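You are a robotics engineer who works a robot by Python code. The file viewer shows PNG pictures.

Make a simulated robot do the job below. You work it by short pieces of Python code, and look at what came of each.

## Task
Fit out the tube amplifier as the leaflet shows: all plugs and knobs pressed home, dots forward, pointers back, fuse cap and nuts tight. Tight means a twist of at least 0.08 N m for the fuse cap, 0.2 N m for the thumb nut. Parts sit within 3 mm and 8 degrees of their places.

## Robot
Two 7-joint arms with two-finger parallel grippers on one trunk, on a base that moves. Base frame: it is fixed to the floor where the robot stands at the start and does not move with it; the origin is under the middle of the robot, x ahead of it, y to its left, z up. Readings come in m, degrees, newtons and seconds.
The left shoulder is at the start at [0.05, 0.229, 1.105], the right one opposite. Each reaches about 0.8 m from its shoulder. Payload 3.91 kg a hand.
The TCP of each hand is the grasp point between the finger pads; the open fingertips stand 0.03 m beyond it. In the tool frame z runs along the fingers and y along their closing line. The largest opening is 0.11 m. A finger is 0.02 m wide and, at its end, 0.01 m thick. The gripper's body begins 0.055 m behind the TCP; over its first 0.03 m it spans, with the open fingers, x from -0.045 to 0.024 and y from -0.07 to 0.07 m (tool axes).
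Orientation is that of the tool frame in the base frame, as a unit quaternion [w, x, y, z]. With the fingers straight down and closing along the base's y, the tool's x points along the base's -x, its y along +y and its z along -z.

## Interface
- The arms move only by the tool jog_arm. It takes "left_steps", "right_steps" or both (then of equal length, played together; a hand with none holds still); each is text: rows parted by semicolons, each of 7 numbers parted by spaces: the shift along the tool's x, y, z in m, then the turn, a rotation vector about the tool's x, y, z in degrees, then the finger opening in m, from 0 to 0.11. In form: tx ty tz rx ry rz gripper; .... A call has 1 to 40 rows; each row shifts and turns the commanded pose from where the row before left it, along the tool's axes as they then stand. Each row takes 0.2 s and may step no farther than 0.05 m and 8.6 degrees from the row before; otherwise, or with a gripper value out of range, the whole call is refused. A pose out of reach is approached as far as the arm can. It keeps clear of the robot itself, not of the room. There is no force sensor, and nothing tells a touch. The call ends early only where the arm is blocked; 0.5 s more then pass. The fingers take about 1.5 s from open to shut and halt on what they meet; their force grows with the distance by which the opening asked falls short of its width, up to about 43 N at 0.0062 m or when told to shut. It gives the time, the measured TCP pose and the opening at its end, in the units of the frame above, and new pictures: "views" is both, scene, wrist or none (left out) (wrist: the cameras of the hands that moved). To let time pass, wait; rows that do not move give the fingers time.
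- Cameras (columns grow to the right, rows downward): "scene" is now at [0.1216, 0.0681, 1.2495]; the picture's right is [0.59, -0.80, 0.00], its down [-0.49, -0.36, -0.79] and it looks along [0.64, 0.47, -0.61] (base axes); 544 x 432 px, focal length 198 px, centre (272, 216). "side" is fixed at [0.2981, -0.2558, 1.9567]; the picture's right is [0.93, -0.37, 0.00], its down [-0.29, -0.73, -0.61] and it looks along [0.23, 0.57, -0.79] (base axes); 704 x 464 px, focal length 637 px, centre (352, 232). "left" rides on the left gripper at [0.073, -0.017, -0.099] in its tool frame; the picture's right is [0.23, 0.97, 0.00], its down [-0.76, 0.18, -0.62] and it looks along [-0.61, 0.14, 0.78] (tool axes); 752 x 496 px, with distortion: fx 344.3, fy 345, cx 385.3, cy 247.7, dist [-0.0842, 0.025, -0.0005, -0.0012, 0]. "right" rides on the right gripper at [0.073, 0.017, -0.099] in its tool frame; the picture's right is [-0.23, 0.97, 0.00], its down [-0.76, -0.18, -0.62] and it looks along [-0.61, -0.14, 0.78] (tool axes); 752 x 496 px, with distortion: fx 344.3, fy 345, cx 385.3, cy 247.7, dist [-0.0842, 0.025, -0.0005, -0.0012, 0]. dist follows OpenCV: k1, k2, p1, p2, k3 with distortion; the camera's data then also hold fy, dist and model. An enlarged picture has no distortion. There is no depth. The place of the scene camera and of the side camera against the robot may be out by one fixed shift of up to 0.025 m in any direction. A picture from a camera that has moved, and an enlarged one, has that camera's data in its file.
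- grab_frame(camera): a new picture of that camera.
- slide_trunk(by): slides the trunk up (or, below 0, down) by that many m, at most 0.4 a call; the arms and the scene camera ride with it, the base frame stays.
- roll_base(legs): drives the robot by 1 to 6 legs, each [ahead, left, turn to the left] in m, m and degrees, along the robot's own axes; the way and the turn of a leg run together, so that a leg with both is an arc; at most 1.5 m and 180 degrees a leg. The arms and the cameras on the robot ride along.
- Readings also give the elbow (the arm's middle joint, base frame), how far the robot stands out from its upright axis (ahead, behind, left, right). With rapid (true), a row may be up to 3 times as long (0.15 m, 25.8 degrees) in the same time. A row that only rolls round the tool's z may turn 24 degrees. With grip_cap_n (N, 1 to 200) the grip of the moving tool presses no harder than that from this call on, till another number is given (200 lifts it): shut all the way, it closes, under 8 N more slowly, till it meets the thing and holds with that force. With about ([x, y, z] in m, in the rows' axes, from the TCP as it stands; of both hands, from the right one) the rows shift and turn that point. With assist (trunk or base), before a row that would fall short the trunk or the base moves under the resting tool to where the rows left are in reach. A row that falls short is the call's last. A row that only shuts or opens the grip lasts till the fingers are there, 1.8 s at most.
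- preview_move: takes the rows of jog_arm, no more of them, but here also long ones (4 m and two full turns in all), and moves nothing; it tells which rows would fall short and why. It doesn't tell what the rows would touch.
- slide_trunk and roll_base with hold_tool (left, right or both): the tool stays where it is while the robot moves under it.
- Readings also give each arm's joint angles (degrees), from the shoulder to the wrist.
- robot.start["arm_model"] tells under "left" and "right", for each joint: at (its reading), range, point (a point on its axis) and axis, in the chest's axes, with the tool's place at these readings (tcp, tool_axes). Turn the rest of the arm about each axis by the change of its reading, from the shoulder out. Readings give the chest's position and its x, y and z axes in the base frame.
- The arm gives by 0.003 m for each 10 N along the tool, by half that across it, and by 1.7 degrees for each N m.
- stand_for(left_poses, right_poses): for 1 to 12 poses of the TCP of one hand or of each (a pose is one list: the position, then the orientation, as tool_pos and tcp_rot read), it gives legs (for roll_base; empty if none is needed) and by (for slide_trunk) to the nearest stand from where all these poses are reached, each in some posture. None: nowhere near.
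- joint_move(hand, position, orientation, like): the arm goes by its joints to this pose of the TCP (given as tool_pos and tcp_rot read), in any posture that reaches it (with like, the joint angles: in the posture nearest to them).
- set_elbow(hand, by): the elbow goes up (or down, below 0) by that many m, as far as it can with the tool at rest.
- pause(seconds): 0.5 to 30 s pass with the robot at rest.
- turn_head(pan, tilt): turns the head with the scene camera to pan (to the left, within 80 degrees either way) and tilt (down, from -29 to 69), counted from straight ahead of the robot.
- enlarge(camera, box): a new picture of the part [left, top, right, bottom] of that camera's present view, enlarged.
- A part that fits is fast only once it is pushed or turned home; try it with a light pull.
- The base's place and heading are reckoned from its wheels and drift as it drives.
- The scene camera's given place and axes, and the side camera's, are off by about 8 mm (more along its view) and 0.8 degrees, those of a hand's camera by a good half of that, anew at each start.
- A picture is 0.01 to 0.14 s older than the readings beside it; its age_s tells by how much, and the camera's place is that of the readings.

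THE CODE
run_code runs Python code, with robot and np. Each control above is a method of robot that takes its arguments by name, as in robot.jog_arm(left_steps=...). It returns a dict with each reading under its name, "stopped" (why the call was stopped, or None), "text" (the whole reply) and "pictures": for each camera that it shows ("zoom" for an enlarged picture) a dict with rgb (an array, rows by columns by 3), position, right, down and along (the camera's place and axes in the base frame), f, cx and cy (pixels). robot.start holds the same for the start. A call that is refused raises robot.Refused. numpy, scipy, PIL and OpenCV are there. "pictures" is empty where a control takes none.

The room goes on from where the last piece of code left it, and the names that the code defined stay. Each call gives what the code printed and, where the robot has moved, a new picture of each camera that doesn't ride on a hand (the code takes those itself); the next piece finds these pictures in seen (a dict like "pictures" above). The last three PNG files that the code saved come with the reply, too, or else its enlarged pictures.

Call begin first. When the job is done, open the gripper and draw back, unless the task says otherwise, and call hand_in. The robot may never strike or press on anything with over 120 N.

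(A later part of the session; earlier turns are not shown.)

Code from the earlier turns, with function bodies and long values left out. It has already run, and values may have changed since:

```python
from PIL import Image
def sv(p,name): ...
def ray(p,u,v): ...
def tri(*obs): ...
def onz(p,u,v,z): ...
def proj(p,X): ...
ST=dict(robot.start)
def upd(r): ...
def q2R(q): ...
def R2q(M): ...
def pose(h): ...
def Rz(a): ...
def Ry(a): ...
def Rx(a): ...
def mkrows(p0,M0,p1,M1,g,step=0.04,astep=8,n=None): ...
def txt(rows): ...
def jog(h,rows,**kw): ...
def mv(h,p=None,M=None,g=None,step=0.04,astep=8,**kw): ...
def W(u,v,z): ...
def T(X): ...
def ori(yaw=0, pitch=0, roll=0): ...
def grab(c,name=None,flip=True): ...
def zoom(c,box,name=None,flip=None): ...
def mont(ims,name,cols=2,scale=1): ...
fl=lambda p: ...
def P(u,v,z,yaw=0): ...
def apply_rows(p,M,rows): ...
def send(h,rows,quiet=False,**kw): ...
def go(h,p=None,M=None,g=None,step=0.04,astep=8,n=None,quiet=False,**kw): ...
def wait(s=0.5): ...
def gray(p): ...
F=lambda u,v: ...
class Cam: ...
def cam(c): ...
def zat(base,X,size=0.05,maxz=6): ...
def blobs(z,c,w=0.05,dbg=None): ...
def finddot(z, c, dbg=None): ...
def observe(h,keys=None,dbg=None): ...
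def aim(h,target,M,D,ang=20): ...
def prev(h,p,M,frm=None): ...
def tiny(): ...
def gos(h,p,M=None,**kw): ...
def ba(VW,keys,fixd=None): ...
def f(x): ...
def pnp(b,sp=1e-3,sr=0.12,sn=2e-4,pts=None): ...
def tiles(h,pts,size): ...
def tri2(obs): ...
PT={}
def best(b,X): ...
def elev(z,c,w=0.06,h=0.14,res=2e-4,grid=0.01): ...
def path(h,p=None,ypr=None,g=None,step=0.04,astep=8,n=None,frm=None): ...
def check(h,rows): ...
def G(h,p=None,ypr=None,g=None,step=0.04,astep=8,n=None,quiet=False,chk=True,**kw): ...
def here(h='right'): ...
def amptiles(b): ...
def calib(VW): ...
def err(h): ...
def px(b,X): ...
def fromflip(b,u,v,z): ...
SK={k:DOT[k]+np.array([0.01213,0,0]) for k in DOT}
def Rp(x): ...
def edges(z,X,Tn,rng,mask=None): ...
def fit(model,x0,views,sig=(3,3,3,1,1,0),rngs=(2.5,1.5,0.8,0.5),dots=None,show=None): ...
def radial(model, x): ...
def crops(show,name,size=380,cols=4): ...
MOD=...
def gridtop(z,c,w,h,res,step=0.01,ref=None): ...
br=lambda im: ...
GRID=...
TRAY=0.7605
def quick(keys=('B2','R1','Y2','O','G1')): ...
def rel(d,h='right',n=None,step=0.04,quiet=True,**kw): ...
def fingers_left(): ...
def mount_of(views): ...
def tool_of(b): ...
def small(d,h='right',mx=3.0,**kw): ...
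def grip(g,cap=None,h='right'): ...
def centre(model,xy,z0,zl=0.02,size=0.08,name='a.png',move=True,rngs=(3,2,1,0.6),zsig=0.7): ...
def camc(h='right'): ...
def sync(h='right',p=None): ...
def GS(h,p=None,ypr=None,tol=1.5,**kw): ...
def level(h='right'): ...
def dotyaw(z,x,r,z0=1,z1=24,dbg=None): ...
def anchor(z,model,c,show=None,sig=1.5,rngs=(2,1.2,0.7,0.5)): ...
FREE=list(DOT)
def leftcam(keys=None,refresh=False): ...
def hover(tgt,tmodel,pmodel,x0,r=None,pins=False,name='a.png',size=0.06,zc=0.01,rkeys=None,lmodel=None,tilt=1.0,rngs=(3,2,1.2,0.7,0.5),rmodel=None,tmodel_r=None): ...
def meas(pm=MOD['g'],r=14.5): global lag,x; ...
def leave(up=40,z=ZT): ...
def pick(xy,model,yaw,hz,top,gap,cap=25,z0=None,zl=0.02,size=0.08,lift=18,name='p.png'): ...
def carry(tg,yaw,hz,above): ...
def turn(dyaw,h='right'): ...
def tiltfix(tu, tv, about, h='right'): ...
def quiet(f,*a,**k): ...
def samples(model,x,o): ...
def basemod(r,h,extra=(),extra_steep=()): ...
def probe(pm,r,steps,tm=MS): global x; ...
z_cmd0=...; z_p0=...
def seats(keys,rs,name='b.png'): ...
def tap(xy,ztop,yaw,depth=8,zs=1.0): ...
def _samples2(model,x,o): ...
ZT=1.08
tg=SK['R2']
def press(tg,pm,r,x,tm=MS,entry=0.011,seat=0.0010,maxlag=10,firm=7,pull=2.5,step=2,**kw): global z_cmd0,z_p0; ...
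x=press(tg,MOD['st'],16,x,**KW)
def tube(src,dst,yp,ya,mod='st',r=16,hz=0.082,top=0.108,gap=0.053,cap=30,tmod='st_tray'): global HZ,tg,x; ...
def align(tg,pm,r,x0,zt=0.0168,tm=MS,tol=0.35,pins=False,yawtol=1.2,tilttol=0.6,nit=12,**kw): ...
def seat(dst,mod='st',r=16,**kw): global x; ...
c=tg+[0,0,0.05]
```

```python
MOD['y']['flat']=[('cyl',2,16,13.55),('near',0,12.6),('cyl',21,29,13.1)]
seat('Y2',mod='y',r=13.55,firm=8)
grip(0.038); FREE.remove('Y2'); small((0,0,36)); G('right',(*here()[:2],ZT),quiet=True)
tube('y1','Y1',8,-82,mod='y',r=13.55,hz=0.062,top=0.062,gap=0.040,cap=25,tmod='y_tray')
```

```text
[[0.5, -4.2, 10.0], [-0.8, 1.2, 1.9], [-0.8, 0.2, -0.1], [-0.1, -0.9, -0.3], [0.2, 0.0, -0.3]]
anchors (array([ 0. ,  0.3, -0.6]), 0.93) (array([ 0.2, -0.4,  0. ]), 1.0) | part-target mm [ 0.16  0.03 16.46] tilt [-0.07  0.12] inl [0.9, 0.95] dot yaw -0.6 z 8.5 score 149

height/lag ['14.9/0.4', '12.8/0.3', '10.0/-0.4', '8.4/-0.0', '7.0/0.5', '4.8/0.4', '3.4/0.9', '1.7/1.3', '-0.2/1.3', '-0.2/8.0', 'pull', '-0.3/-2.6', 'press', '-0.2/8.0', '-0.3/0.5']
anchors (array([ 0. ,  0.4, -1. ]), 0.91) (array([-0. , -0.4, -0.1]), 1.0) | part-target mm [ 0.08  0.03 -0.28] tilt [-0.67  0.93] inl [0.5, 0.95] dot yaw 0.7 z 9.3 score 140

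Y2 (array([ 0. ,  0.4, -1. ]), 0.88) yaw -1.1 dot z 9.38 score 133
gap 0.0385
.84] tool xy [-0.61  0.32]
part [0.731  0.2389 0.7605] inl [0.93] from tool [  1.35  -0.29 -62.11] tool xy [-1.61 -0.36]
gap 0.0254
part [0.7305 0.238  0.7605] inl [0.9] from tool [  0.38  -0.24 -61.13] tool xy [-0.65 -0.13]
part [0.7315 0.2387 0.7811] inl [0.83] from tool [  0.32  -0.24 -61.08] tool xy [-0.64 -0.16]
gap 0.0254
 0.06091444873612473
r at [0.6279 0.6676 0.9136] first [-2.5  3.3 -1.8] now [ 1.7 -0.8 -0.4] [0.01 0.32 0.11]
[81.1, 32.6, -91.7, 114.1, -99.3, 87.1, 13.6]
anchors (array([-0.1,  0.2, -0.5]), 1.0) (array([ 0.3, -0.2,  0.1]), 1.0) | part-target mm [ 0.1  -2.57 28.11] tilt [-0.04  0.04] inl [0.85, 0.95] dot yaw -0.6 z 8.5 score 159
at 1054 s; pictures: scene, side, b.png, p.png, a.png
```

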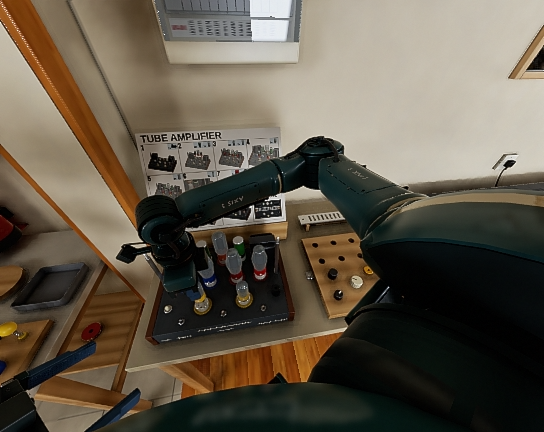

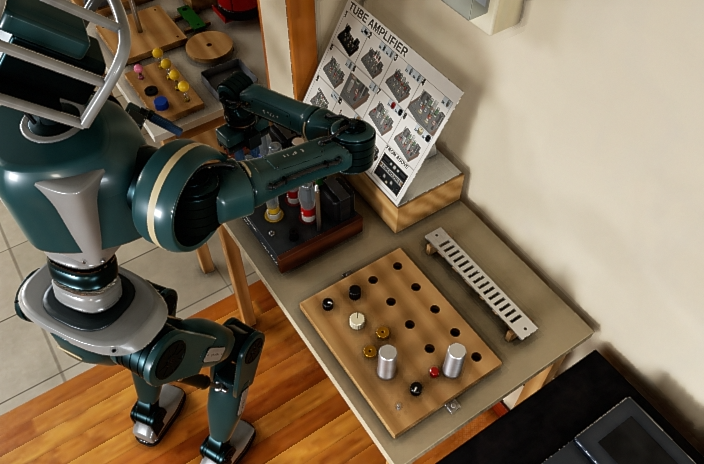

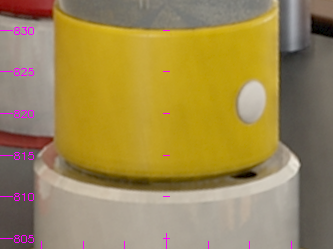

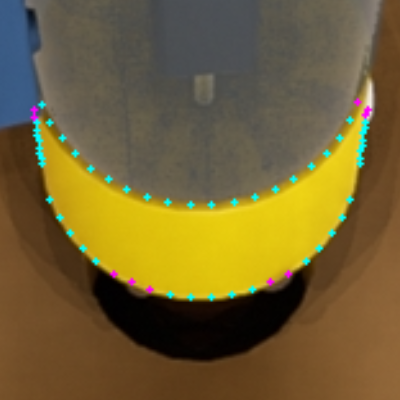

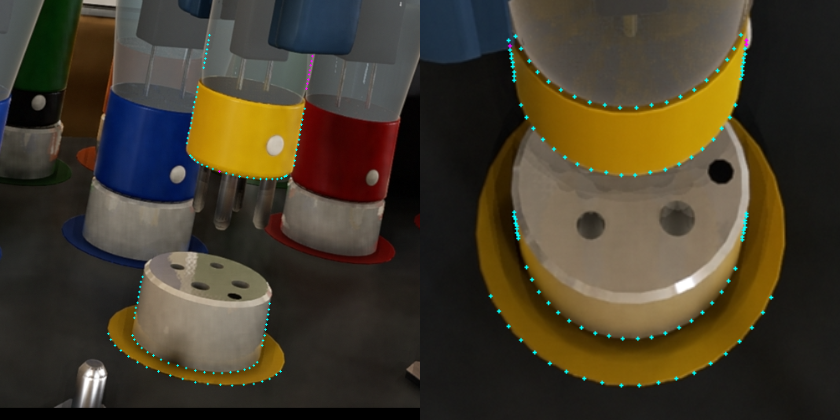

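```python
seat('Y1',mod='y',r=13.55,firm=8)
grip(0.038); FREE.remove('Y1'); small((0,0,36)); G('right',(*here()[:2],1.02),quiet=True)
for k in['Y1','Y2']: quiet(tap,SK[k][:2],0.875,0,depth=7.5,zs=1.02); print(k,quiet.txt.splitlines()[-1])
seats(['Y1','Y2'],[13.55]*2)
G('right',(*here()[:2],1.06),quiet=True)
M=ori(-50,0); GS('right',aim('right',(0.68,0.07,0.79),M,0.3),(-50,0,0),g=0.06)
b=camc(); print(b.o); Image.fromarray(b.rgb[::-1,::-1]).save('c.png')
mont([elev(zat(b,np.r_[PT[k][:2],0.80],0.12),np.r_[PT[k][:2],0.795],0.06,0.13) for k in('can1','can2')],'a.png',2)
```

```text
[[0.1, -2.6, 11.3], [0.3, -0.5, 2.9], [0.2, -0.5, -0.3], [-0.6, 0.8, -0.2], [0.5, 0.4, -0.4], [0.4, -0.6, 0.5], [-0.5, 0.6, -0.6], [-0.4, 0.6, -0.6], [0.6, 0.4, 0.3], [0.5, -0.7, 0.2], [0.6, 0.3, 0.0], [-0.5, -0.5, -0.0]]
anchors (array([-0.1,  0.2, -0.5]), 1.0) (array([ 0.2,  0.1, -0. ]), 1.0) | part-target mm [-0.58 -0.46 16.81] tilt [0.05 0.33] inl [0.73, 0.97] dot yaw 0.0 z 8.3 score 159

height/lag ['15.7/0.9', '13.6/0.8', '11.5/0.7', '9.4/0.6', '7.3/0.5', '5.2/0.4', '3.7/0.9', '1.4/0.6', '-0.6/0.6', '-0.7/7.9', 'pull', '-0.7/-2.5', 'press', '-0.6/8.0', '-0.6/0.5']
anchors (array([-0.1,  0.3, -0.8]), 1.0) (array([ 0.8,  0.1, -0.1]), 1.0) | part-target mm [-0.02 -0.29 -0.62] tilt [ 0.92 -0.04] inl [0.5, 0.98] dot yaw -2.4 z 10.0 score 149

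Y1 (array([-0.1,  0.3, -0.8]), 1.0) yaw -0.5 dot z 9.27 score 136
gap 0.0384
Y1 lag [0.1, 1.7, 3.7, 5.6, 7.6] tip z 0.8735999999999998
Y2 lag [-0.7, 1.1, 3.1, 5.0, 7.0, 9.0] tip z 0.8738999999999999
Y1 (array([-0. ,  0.3, -0.4]), 1.0) yaw -0.3 dot z 9.25 score 143
Y2 (array([ 0.1,  0.3, -0.6]), 0.95) yaw -1.0 dot z 9.36 score 145
r at [0.6594 0.0914 0.9729] first [ 1.3 -2.2  1.8] now [ 0.   0.5 -0.1] [ 0.1  -0.06 -0.12]
[0.6238 0.1587 1.0691]
at 1132 s; pictures: scene, side, b.png, c.png, a.png
```

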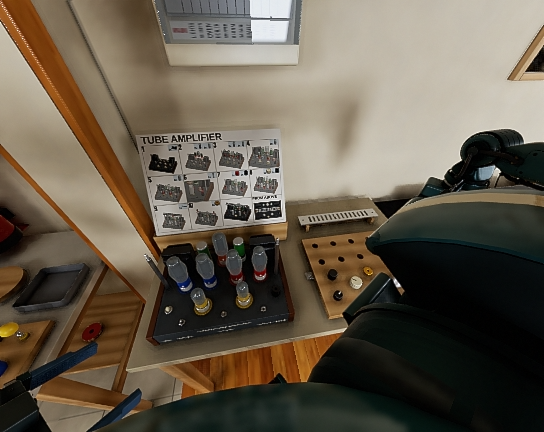

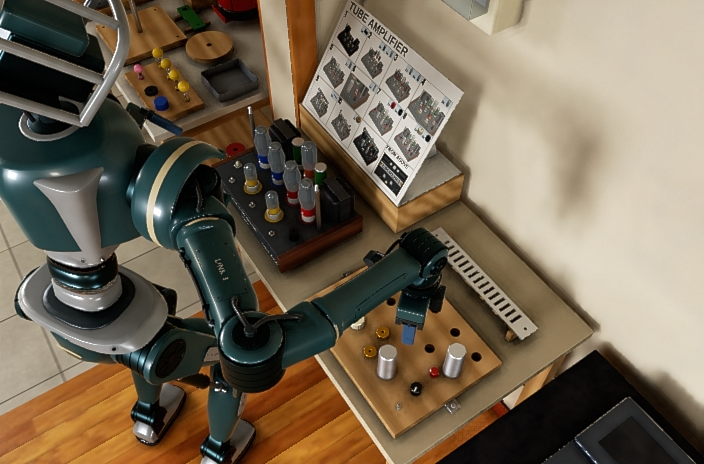

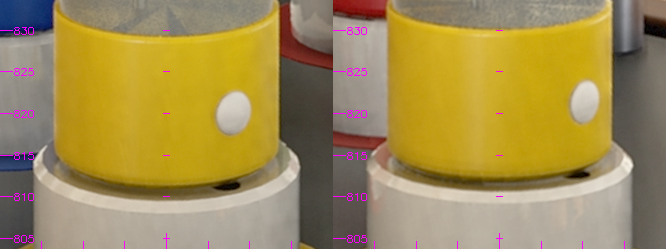

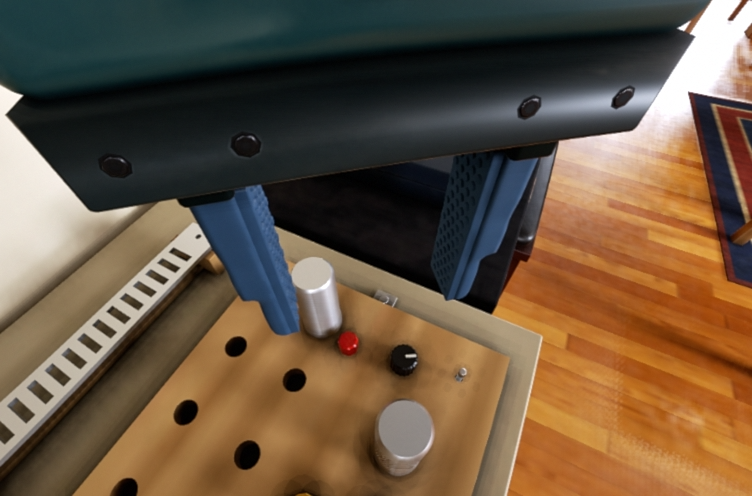

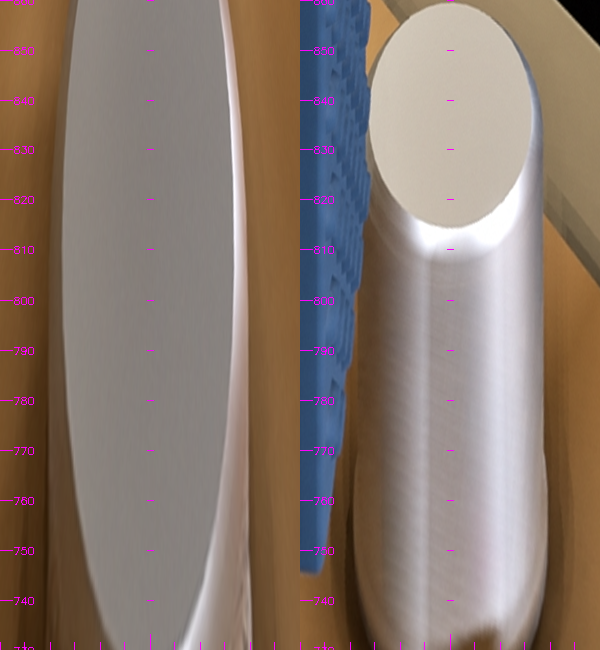

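```python
MOD['can_tray']=[('cyl',20,68,18.7),('all',77,16.5),('near',0.5,19.5)]
b=camc(); show=[]
for k in('can2','can1'):
    c=np.r_[PT[k][:2],TRAY]; z=zat(b,c+[0,0,0.04],0.12); x,inl=fit(MOD['can_tray'],c,[z],sig=(3,3,0.3,0,0,0),rngs=(3,2,1,0.8),show=show); print(k,x,inl,radial(MOD['can_tray'],x)); GRID[k]=tuple(x[:2])
crops(show,'a.png',400)
```

```text
can2 [0.74   0.0385 0.7608 0.     0.     0.    ] [0.45] {0: -0.07, 1: -0.13, 2: 0.57}
can1 [0.6255 0.1103 0.7604 0.     0.     0.    ] [0.68] {0: -0.11, 1: -0.11, 2: 0.15}
at 1132 s; pictures: a.png
```

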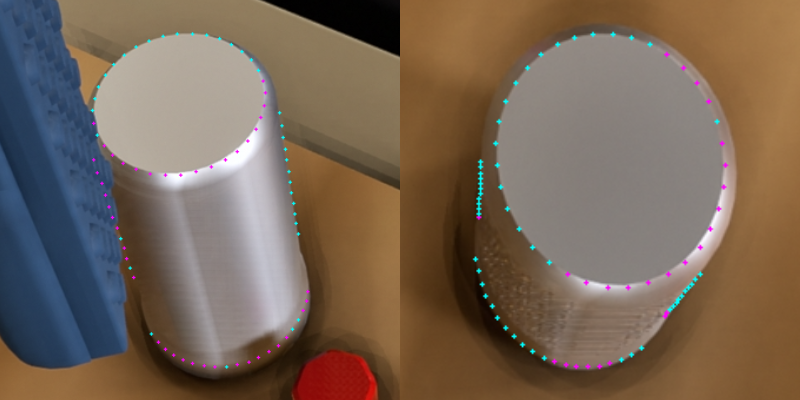

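```python
MOD['can_tray']=[('cyl',20,68,18.6),('all',77.5,16.3),('near',0.5,19.7)]
HZ=pick(GRID['can1'],MOD['can_tray'],-40,0.082,0.078,0.052,cap=20,zl=0.045,size=0.11,lift=6); print(HZ)
tg=np.r_[SK['Y2'][:2],0.799]; carry(tg,30,HZ,0.084)
c=tg+[0,0,0.1]; mont([br(elev(zat(leftcam(),c,0.13),c,0.07,0.13,2e-4)),cam('right').rgb[::-1,::-1]],'b.png',2)
```

```text
r at [0.6255 0.1103 0.8825] first [-0.3  0.   0.2] now [-0.3  0.   0.2] [-0.1   0.05  0.04]
[85.6, 136.7, -107.6, 117.3, -97.0, 70.2, -128.6]
part [0.6278 0.1104 0.7621] inl [0.76] from tool [   2.8    -0.47 -120.46] tool xy [-2.29  1.65]
part [0.6265 0.1098 0.7629] inl [0.82] from tool [  0.18  -2.52 -98.9 ] tool xy [-1.54 -1.6 ]
part [0.6276 0.11   0.7621] inl [0.85] from tool [  0.74   1.84 -79.11] tool xy [0.81 2.01]
gap 0.0354
part [0.628  0.1105 0.7635] inl [0.75] from tool [ -0.36  -0.24 -78.67] tool xy [ 0.21 -0.34]
part [0.6282 0.1101 0.7703] inl [0.65] from tool [ -0.15  -0.51 -78.99] tool xy [-0.02 -0.35]
gap 0.0354
0.08018523721033782
r at [0.6279 0.5636 0.9752] first [-1.  -2.4 -1.7] now [0.  1.2 1.9] [-0.02  0.11  0.  ]
[82.7, 53.0, -82.1, 132.2, -91.8, 94.4, -101.1]
at 1160 s; pictures: scene, side, p.png, b.png
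```

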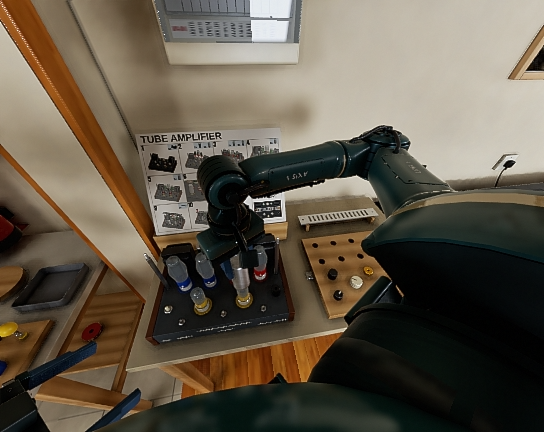

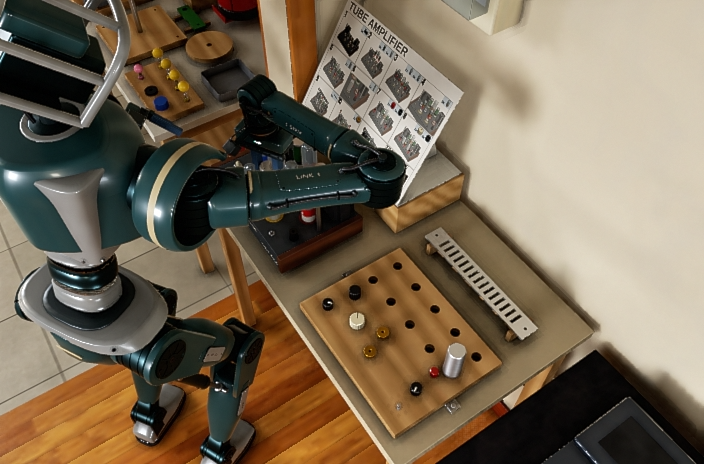

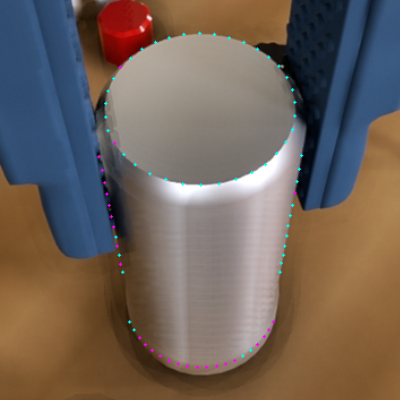

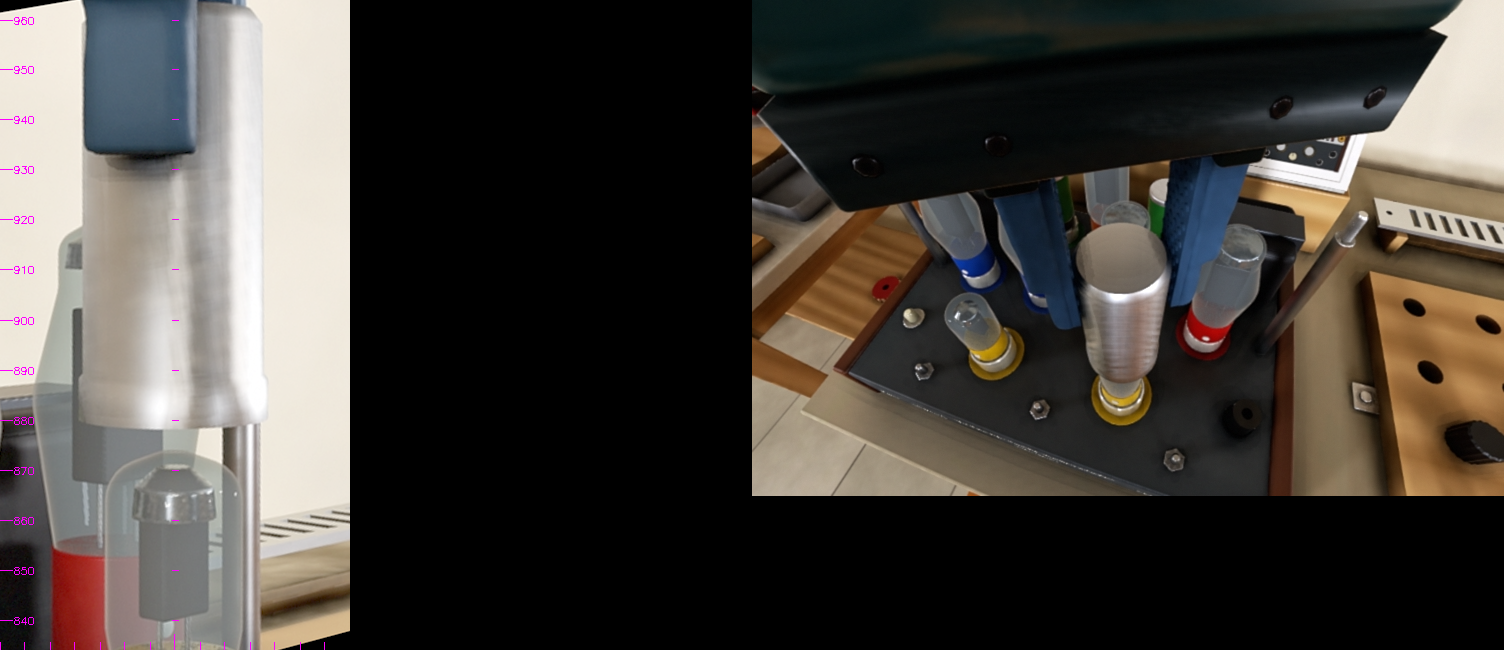

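```python
MS2=[('cyl',2.7,12.7,16),('near',0,16),('near',0,22)]
RING=[('near',0,22)]
MOD['can']={'flat':[('cyl',11,28,18),('cyl',30,48,18),('cyl',1,6,19),('near',0,19)],'steep':[('cyl',25,45,18),('cyl',45,70,18),('near',0,19)]}
MOD['can_tray']=[('cyl',25,45,18),('cyl',45,70,18),('near',0,19)]
KW=dict(size=0.13,zc=0.055,tilt=0.3)
x=hover(tg,MS2,MOD['can'],tg+[0,0,0.0815],rngs=(4,2.5,1.2,0.7,0.5),**KW); print(radial(MOD['can'],x))
d=(tg-x[:3])*1e3; assert np.hypot(*d[:2])<2.5
small([d[0],d[1],0]); small([0,0,d[2]+22]); wait(.5)
KW=dict(size=0.1,zc=0.03,tilt=0.3)
x=hover(tg,MS2,MOD['can'],tg+[0,0,0.022],rngs=(3,2,1.2,0.7,0.5),**KW); print(radial(MOD['can'],x))
```

```text
anchors (array([-0. ,  0.2, -0.6]), 0.9) (array([ 0. , -0.1, -0. ]), 1.0) | part-target mm [ 1.15 -0.73 81.79] tilt [0.   0.23] inl [0.91, 0.76] 
{0: 0.01, 1: -0.03, 2: 0.01, 3: -0.23}
anchors (array([ 0. ,  0.3, -0.5]), 0.93) (array([0.2, 0.8, 0.1]), 0.52) | part-target mm [-0.62 -0.02 21.26] tilt [-0.04  0.3 ] inl [0.73, 0.68] 
{0: 0.18, 1: 0.05, 2: 0.01, 3: 0.01}
at 1172 s; pictures: scene, side, a.png
```

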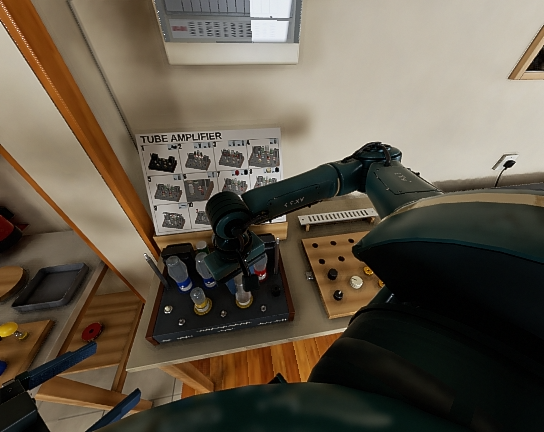

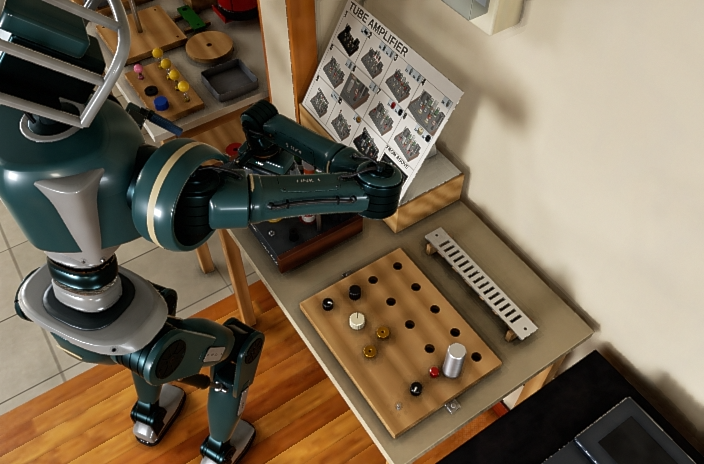

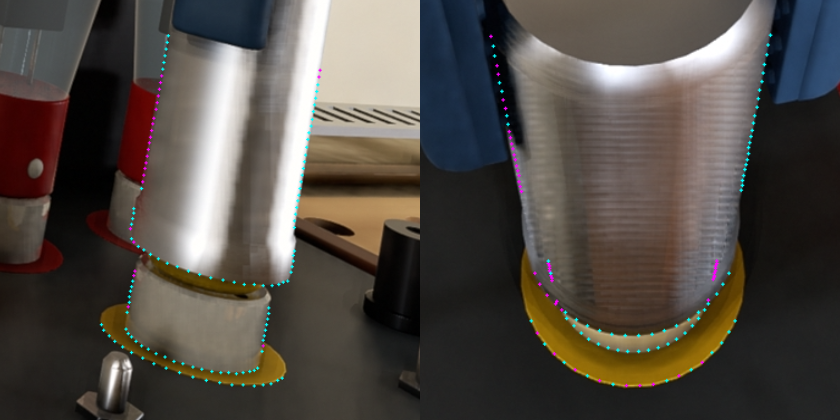

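```python
x=align(tg,MOD['can'],None,x[:3],zt=0.0178,tm=RING,tol=0.45,tilttol=1.0,**KW)
assert np.hypot(*(x[:2]-tg[:2]))<0.0009
x=press(tg,MOD['can'],None,x,tm=RING,entry=0.013,seat=0.0012,maxlag=8,firm=7,**KW)
mont([br(elev(hover.z[0],tg+[0,0,0.005],0.05,0.03,1.2e-4,0.005))],'b.png',1)
```

```text
[[-0.4, -0.0, 3.5], [-0.4, -0.1, 2.4], [0.5, -0.2, -0.3], [0.5, -0.1, -0.2], [-0.7, -1.0, -0.3], [-0.4, 0.0, 0.6]]
anchors (array([ 0.1,  0.3, -0.5]), 1.0) (array([-0.1, -0.1, -0. ]), 1.0) | part-target mm [-0.44  0.04 18.42] tilt [-0.04  0.05] inl [0.74, 0.65] 

['16.2/-0.2', '15.9/1.5', '15.8/3.4'] anchors (array([ 0.2,  0.4, -0.5]), 1.0) (array([-0.9, -0.1, -0.3]), 1.0) | part-target mm [ 1.05 -0.1  15.8 ] tilt [-0.06  0.1 ] inl [0.73, 0.82] 

Traceback (most recent call last):
  File "code73", line 4, in <module>
    x=press(tg,MOD['can'],None,x,tm=RING,entry=0.013,seat=0.0012,maxlag=8,firm=7,**KW)
  File "code59", line 12, in press
    if (h>entry and lag>2.6) or lag>maxlag: print(log,quiet.txt); raise RuntimeError('resists')
                                                                  ^^^^^^^^^^^^^^^^^^^^^^^^^^^^^
RuntimeError: resists
at 1180 s; pictures: scene, side, a.png
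```

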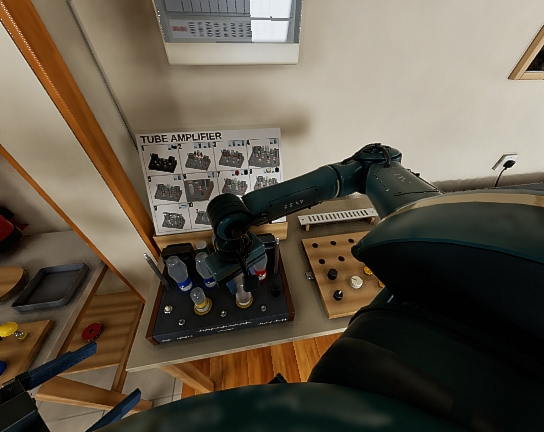

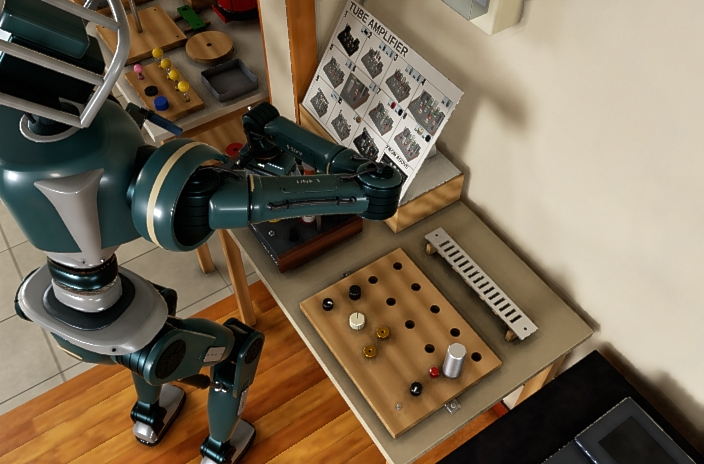

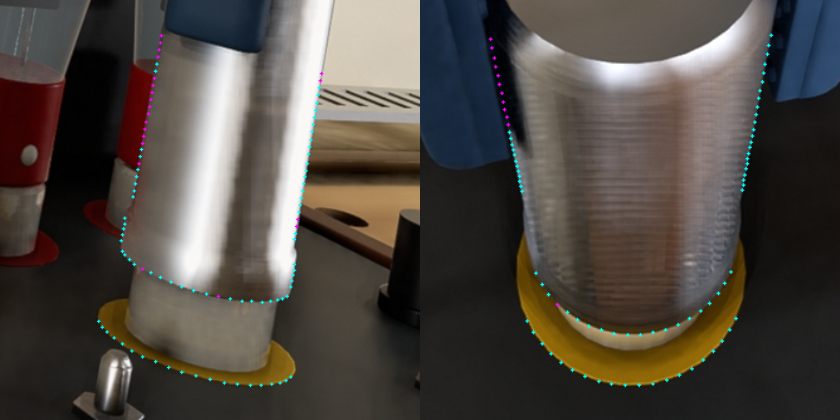

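```python
def feed(tg,pm,x,tm,entry,nit=14,step=1.5,**kw):
    # z_cmd0,z_p0 hold the no-load relation; go on till the part is below 'entry'
    log=[]
    for i in range(nit):
        h=x[2]-tg[2]; lag=(x[2]-z_p0-(here()[2]-z_cmd0))*1e3; e=(x[:2]-tg[:2])*1e3; log.append('%.1f,%.1f h%.1f l%.1f'%(*e,h*1e3,lag))
        if h<entry: print(log); return x
        dz=-step if lag<0.8 else lag-1.0
        if np.hypot(*e)>0.7 and lag<0.8: dz=-0.5
        small([*(-0.8*e),dz]); wait(.5); x=quiet(hover,tg,tm,pm,np.r_[tg[:2],x[2]+min(dz,0)*0.0006],rngs=(2.5,1.5,0.8,0.5),**kw)
    print(log); raise RuntimeError('not in')
def press2(tg,pm,x,tm,seat=0.001,maxlag=9,firm=7,pull=2.5,step=2,**kw):
    log=[]
    def m(x,z):
        wait(.5); x=quiet(hover,tg,tm,pm,np.r_[tg[:2],z],rngs=(2,1.2,0.7,0.5),**kw)
        lag=(x[2]-z_p0-(here()[2]-z_cmd0))*1e3; log.append('%.1f/%.1f'%((x[2]-tg[2])*1e3,lag)); return x,lag
    for i in range(22):
        small([0,0,-step]); x,lag=m(x,max(tg[2],x[2]-step*0.0006)); h=x[2]-tg[2]
        if h<seat: break
        if lag>maxlag: print(log,quiet.txt); raise RuntimeError('resists')
    else: print(log); raise RuntimeError('not seated')
    if firm:
        small([0,0,-max(firm-lag,2)]); x,lag=m(x,x[2])
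        if pull:
            log.append('pull'); small([0,0,lag+pull]); x,lag=m(x,x[2]); log.append('press')
            small([0,0,lag-firm]); x,lag=m(x,x[2])
    small([0,0,lag-0.5]); x,lag=m(x,x[2]); print('height/lag',log); print(quiet.txt)
    return x
x=quiet(hover,tg,RING,MOD['can'],tg+[0.001,0,0.0158],**KW)
x=feed(tg,MOD['can'],x,RING,0.0135,**KW)
x=press2(tg,MOD['can'],x,RING,seat=0.0012,maxlag=7,**KW)
mont([br(elev(hover.z[0],tg+[0,0,0.005],0.05,0.03,1.2e-4,0.005))],'b.png',1)
```

```text
['1.1,-0.1 h15.8 l3.4', '1.1,-0.1 h15.8 l1.0', '-0.4,-0.6 h15.1 l0.3', '-0.7,-0.3 h14.1 l-0.2', '-0.8,-0.3 h13.1 l-0.7']
height/lag ['11.0/-0.8', '9.5/-0.3', '7.4/-0.4', '5.3/-0.5', '3.2/-0.7', '1.1/-0.8', '0.3/6.3', 'pull', '0.4/-2.5', 'press', '0.3/7.0', '0.3/0.5']
anchors (array([-0.1,  0.2, -0.8]), 1.0) (array([-0.3,  0.9, -0. ]), 1.0) | part-target mm [-0.06 -0.03  0.35] tilt [ 0.23 -0.1 ] inl [0.83, 0.69]
at 1198 s; pictures: scene, side, a.png, b.png
```

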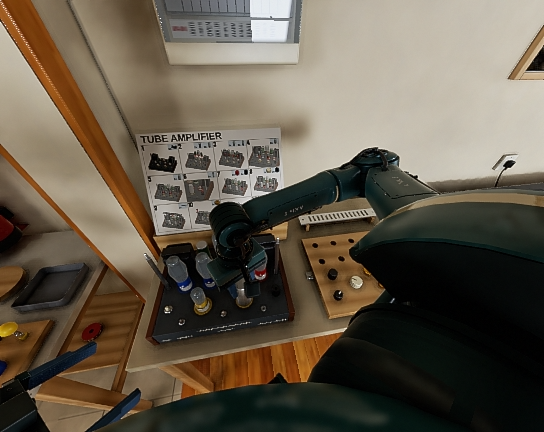

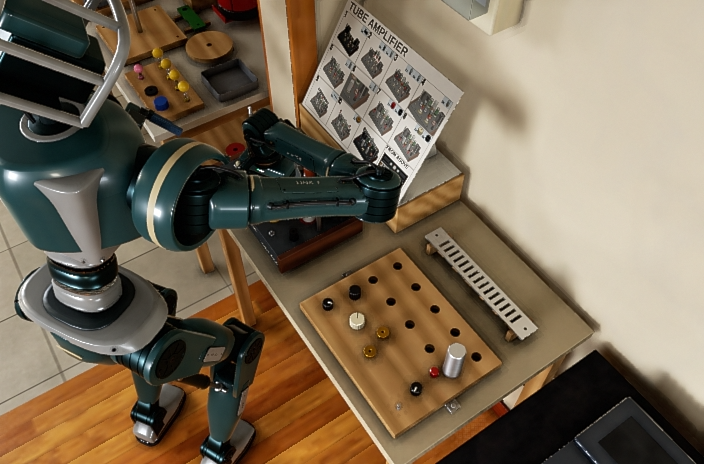

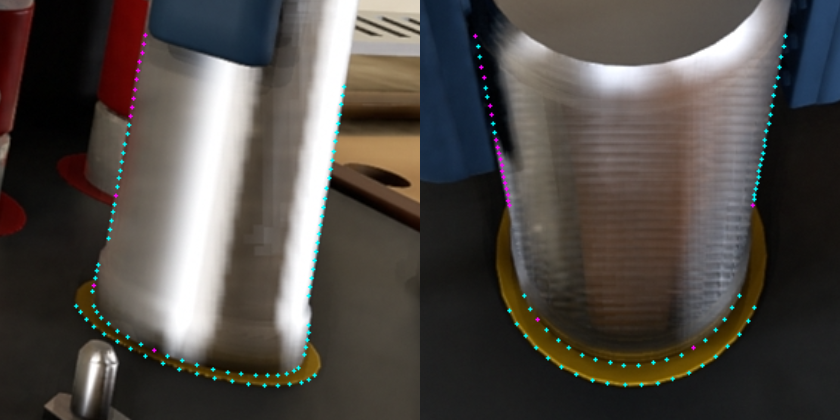

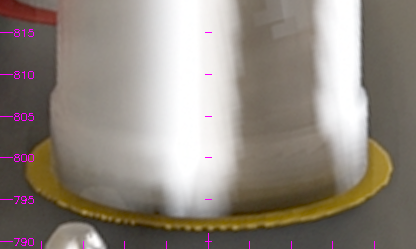

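```python
grip(0.048); small((0,0,39)); G('right',(*here()[:2],ZT),quiet=True)
HZ=quiet(pick,GRID['can2'],MOD['can_tray'],-50,0.082,0.082,0.052,cap=20,zl=0.045,size=0.11,lift=6); print(quiet.txt[-420:],HZ)
tg=np.r_[SK['Y1'][:2],0.799]; carry(tg,25,HZ,0.084)
KW=dict(size=0.13,zc=0.055,tilt=0.3)
x=hover(tg,MS2,MOD['can'],tg+[0,0,0.083],rngs=(4,2.5,1.2,0.7,0.5),**KW)
d=(tg-x[:3])*1e3; assert np.hypot(*d[:2])<4
small([d[0],d[1],0]); wait(.5); x=hover(tg,MS2,MOD['can'],np.r_[tg[:2],x[2]],**KW); d=(tg-x[:3])*1e3; assert np.hypot(*d[:2])<2
```

```text
gap 0.0484
01] tool xy [3.32 0.35]
part [0.7377 0.0415 0.7633] inl [0.87] from tool [ -1.03   0.95 -99.11] tool xy [ 1.   -0.19]
part [0.7383 0.0406 0.7639] inl [0.82] from tool [  0.36  -0.25 -79.71] tool xy [-0.65  0.05]
gap 0.0366
part [0.7392 0.0416 0.7639] inl [0.75] from tool [ -0.03   0.34 -79.07] tool xy [0.09 0.11]
part [0.7382 0.0417 0.7673] inl [0.79] from tool [ -0.06   0.34 -79.62] tool xy [-0.02  0.11]
gap 0.0366
 0.08093665373656028
r at [0.6279 0.6676 0.9759] first [-0.3 -2.   4.1] now [0.3 0.9 1.9] [-0.34 -0.04  0.14]
[88.5, 32.2, -88.2, 115.0, -90.7, 91.7, -92.3]
anchors (array([-0.1,  0.2, -0.5]), 0.98) (array([0.4, 0.4, 0.1]), 1.0) | part-target mm [ 0.77  1.67 83.12] tilt [ 0.07 -0.56] inl [0.83, 0.74] 
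anchors (array([-0.1,  0.2, -0.5]), 0.98) (array([-0.2,  0.2, -0.1]), 1.0) | part-target mm [-0.24  0.69 83.11] tilt [-0.26 -0.83] inl [0.77, 0.66]
at 1241 s; pictures: scene, side, p.png, a.png
```

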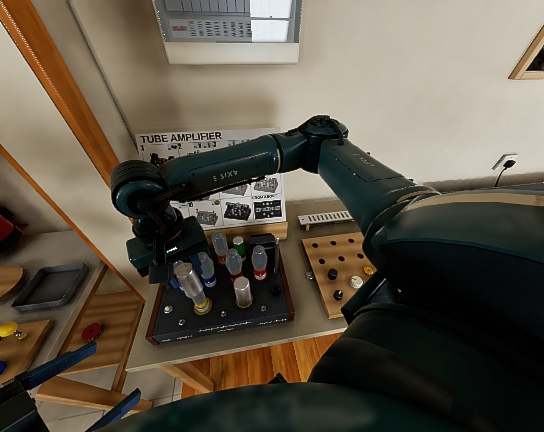

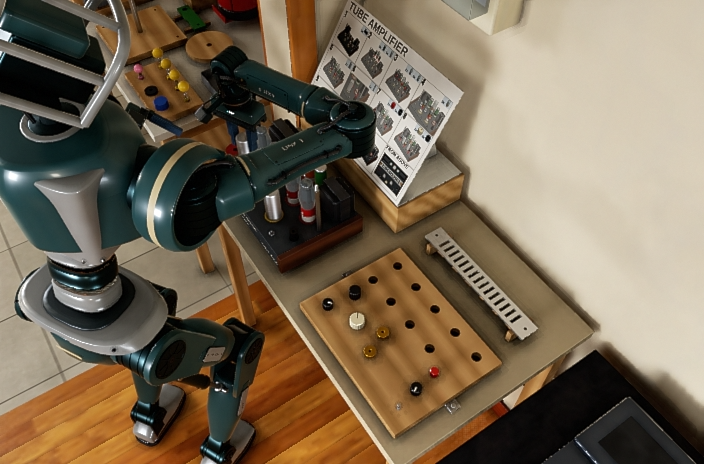

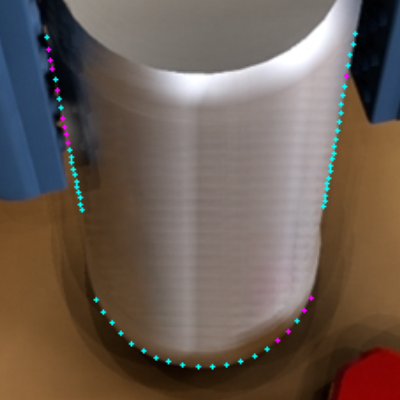

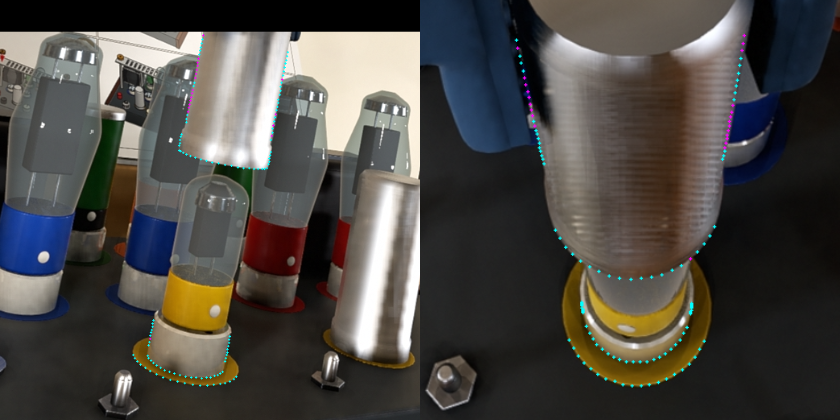

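```python
small([d[0],d[1],0]); small([0,0,d[2]+22]); wait(.5)
KW=dict(size=0.1,zc=0.03,tilt=0.3)
x=align(tg,MOD['can'],None,tg+[0,0,0.022],zt=0.0178,tm=RING,tol=0.6,tilttol=1.2,nit=6,**KW)
z_cmd0=here()[2]; z_p0=x[2]
x=feed(tg,MOD['can'],x,RING,0.0135,**KW)
x=press2(tg,MOD['can'],x,RING,seat=0.0012,maxlag=7,**KW)
mont([br(elev(hover.z[0],tg+[0,0,0.005],0.05,0.03,1.2e-4,0.005))],'b.png',1)
```

```text
[[0.1, 0.2, 3.3], [0.1, -1.0, 2.3], [-1.0, -0.1, -0.2], [0.3, -0.4, -0.2]]
anchors (array([-0.1,  0.2, -0.4]), 1.0) (array([-0.5,  0.9, -0.1]), 1.0) | part-target mm [ 0.26 -0.4  17.57] tilt [-0.02 -0.76] inl [0.69, 0.85] 

['0.3,-0.4 h17.6 l0.0', '-0.8,0.9 h16.5 l0.5', '0.4,0.7 h16.4 l0.9', '0.2,-0.4 h16.3 l0.9', '0.2,-0.3 h16.4 l1.0', '0.2,-0.3 h16.3 l1.0', '0.2,0.7 h15.3 l-0.1', '0.3,0.6 h15.3 l0.5', '0.2,-0.4 h14.2 l0.8', '0.3,0.6 h14.1 l0.9', '0.8,-0.2 h14.0 l0.9', '-0.3,-0.0 h13.9 l0.9', '-0.4,-0.6 h13.8 l0.9', '-0.3,0.3 h13.8 l1.0']
Traceback (most recent call last):
  File "code76", line 6, in <module>
    x=feed(tg,MOD['can'],x,RING,0.0135,**KW)
  File "code74", line 11, in feed
    print(log); raise RuntimeError('not in')
                ^^^^^^^^^^^^^^^^^^^^^^^^^^^^
RuntimeError: not in
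at 1269 s; pictures: scene, side, a.png
```

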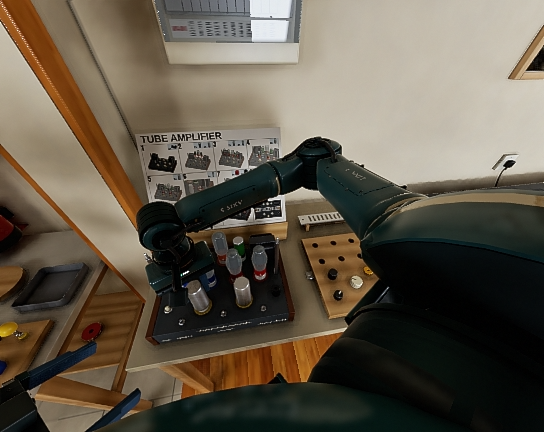

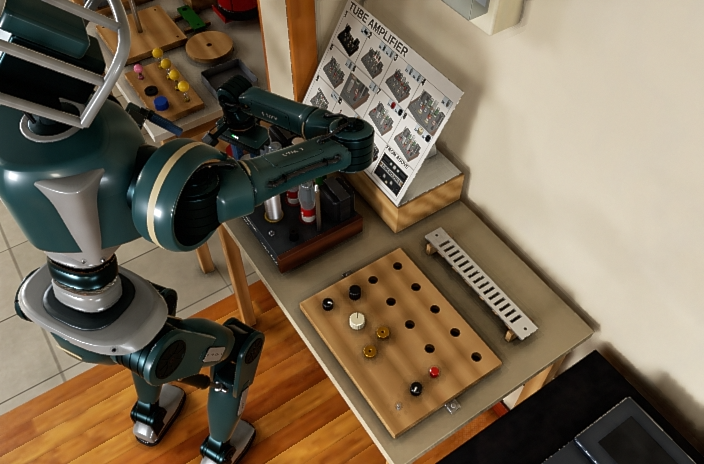

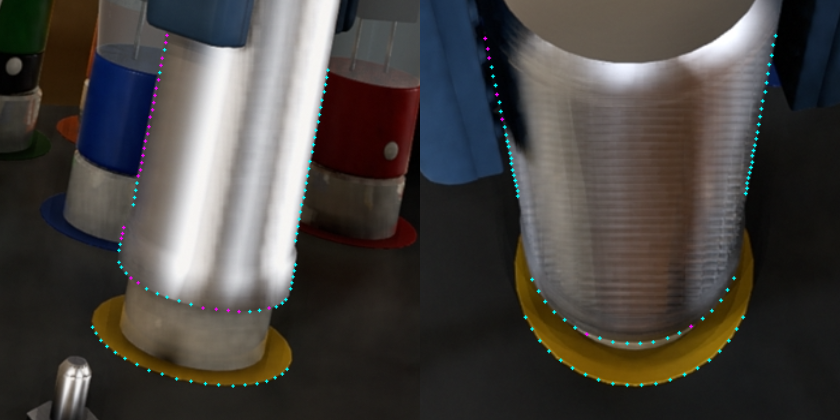

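```python
def feed(tg,pm,x,tm,entry,nit=14,step=1.5,free=1.7,**kw):
    log=[]
    for i in range(nit):
        h=x[2]-tg[2]; lag=(x[2]-z_p0-(here()[2]-z_cmd0))*1e3; e=(x[:2]-tg[:2])*1e3; log.append('%.1f,%.1f h%.1f l%.1f'%(*e,h*1e3,lag))
        if h<entry: print(log); return x
        dz=-step if lag<free else lag-1.0
        if np.hypot(*e)>0.9 and lag<free: dz=-0.4
        small([*(-0.7*e),dz]); wait(.5); x=quiet(hover,tg,tm,pm,np.r_[tg[:2],x[2]+min(dz,0)*0.0006],rngs=(2.5,1.5,0.8,0.5),**kw)
    print(log); raise RuntimeError('not in')
x=quiet(hover,tg,RING,MOD['can'],tg+[0,0,0.0138],**KW)
x=press2(tg,MOD['can'],x,RING,seat=0.0012,maxlag=7,firm=8,**KW)
mont([br(elev(hover.z[0],tg+[0,0,0.005],0.05,0.03,1.2e-4,0.005))],'b.png',1)
```

```text
height/lag ['10.7/-0.0', '9.6/0.8', '7.4/0.7', '5.4/0.6', '3.2/0.4', '0.6/-0.2', '0.4/7.8', 'pull', '2.0/-0.9', 'press', '0.4/6.4', '0.4/0.5']
anchors (array([-0.1,  0.3, -0.8]), 1.0) (array([-0.3,  0.1, -0.1]), 1.0) | part-target mm [0.07 0.01 0.35] tilt [-0.07 -0.7 ] inl [0.73, 0.84]
at 1283 s; pictures: scene, side, a.png, b.png
```

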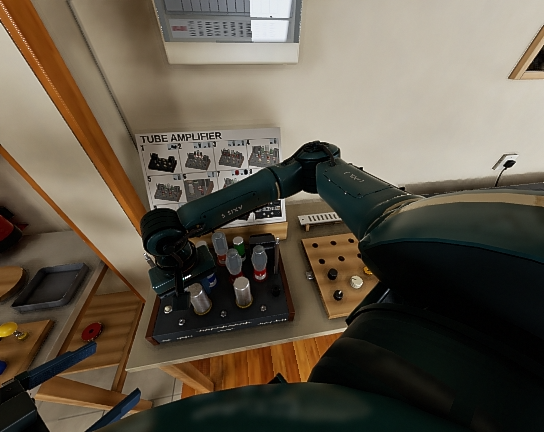

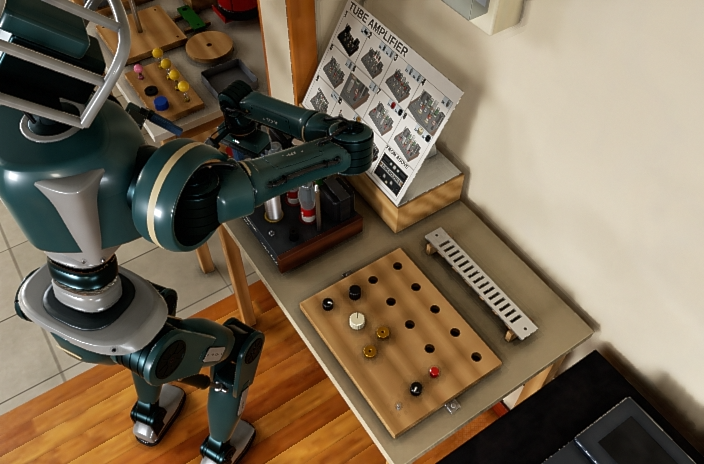

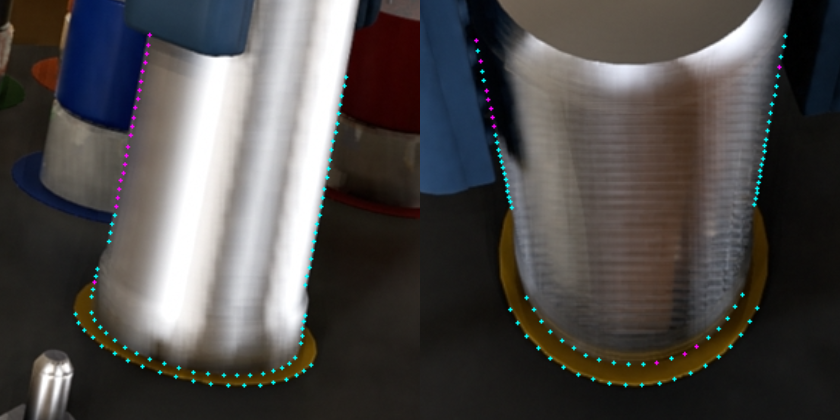

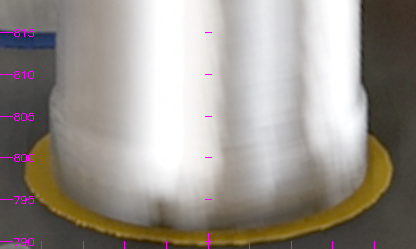

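```python
probe(MOD['can'],None,[1.2,0.6,0.6],tm=RING)
probe(MOD['can'],None,[-2.4,-3,-3,-2,3,3,2],tm=RING)
```

```text
['0.40/-0.7/tool 81.5', '2.11/0.4/tool 84.3', '3.51/1.2/tool 82.4']
['3.24/3.4/tool 79.0', '3.17/6.3/tool 79.1', '3.10/9.2/tool 78.2', '3.23/11.4/tool 78.0', '3.30/8.4/tool 77.9', '3.31/5.4/tool 78.0', '3.37/3.5/tool 77.9']
at 1292 s; pictures: scene, side, a.png
```

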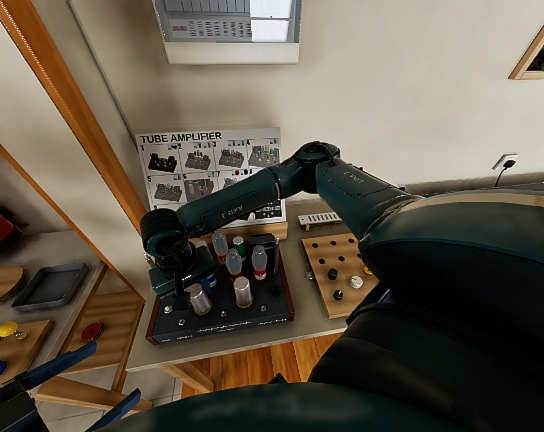

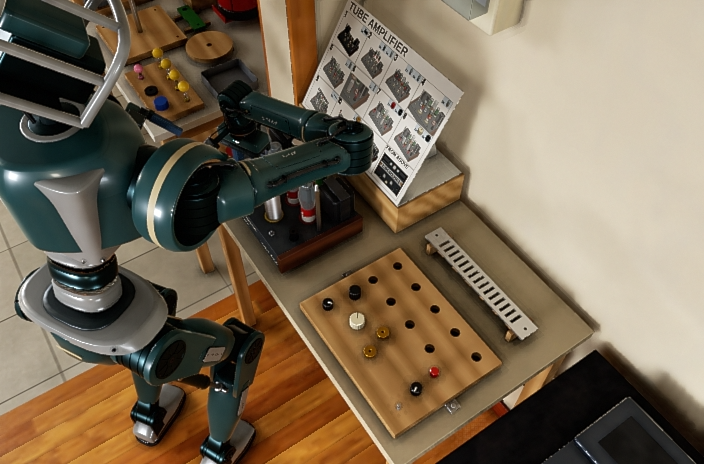

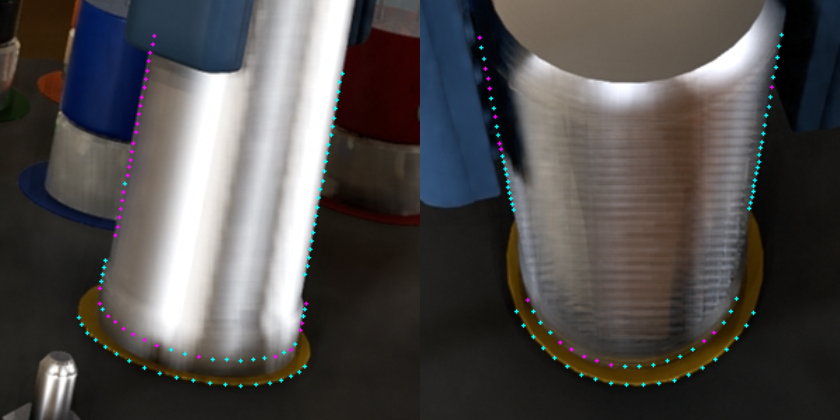

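```python
small([0,0,-2.5]); grip(0.048); small((0,0,42)); G('right',(*here()[:2],1.0),quiet=True)
for k in['Y1','Y2']: quiet(tap,SK[k][:2],0.881,0,depth=7.5,zs=1.0); print(k,quiet.txt.splitlines()[-1])
l=leftcam(); ims=[]
for k in['Y1','Y2']:
    c=np.r_[SK[k][:2],0.799]; z=zat(l,c+[0,0,0.03],0.1); anchor(z,RING,c); x,inl=fit(MOD['can'],c,[z],sig=(1,1,1,.3,.3,0),rngs=(1.5,1,0.5)); print(k,((x[:3]-c)*1e3).round(2),x[3:5],inl); ims.append(br(elev(z,c+[0,0,0.005],0.05,0.03,1.2e-4,0.005)))
mont(ims,'b.png',2)
G('right',(*here()[:2],1.06),quiet=True)
GS('right',(0.64,0.07,1.0),(-60,0,0),g=0.03); print(ST['right_joint angles'])
c=np.r_[PT['fuse'][:2],0.77]; GS('right',aim('right',c,ori(-60,10),0.2,ang=14),(-60,10,0)); b=camc(); print(b.o); z=zat(b,c,0.05)
mont([b.rgb[::-1,::-1],br(elev(z,c,0.03,0.045,1e-4,0.005))],'a.png',2); FV=[z]
```

```text
gap 0.0479
Y1 lag [1.7, 3.6, 5.5, 7.5, 9.5] tip z 0.8809999999999999
Y2 lag [0.0, 1.5, 3.4, 5.4, 7.3, 9.3] tip z 0.8795999999999998
Y1 [-2.05  1.32  1.6 ] [-0.6873 -0.772 ] [0.92]
Y2 [-2.33  2.4   1.65] [-0.5087 -0.3446] [0.97]
r at [0.64 0.07 1.  ] first [-0.4 -5.6  3.8] now [ 0.2  1.9 -1.4] [ 0.03 -0.16  0.16]
[86.9, 137.9, -84.5, 110.6, -86.7, 92.2, -117.2]
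r at [0.5979 0.0229 0.8679] first [ 0.5  5.  -2.2] now [-0.3 -0.6 -0.3] [0.03 0.35 0.16]
[0.5673 0.107  0.9505]
at 1345 s; pictures: scene, side, b.png, a.png
```

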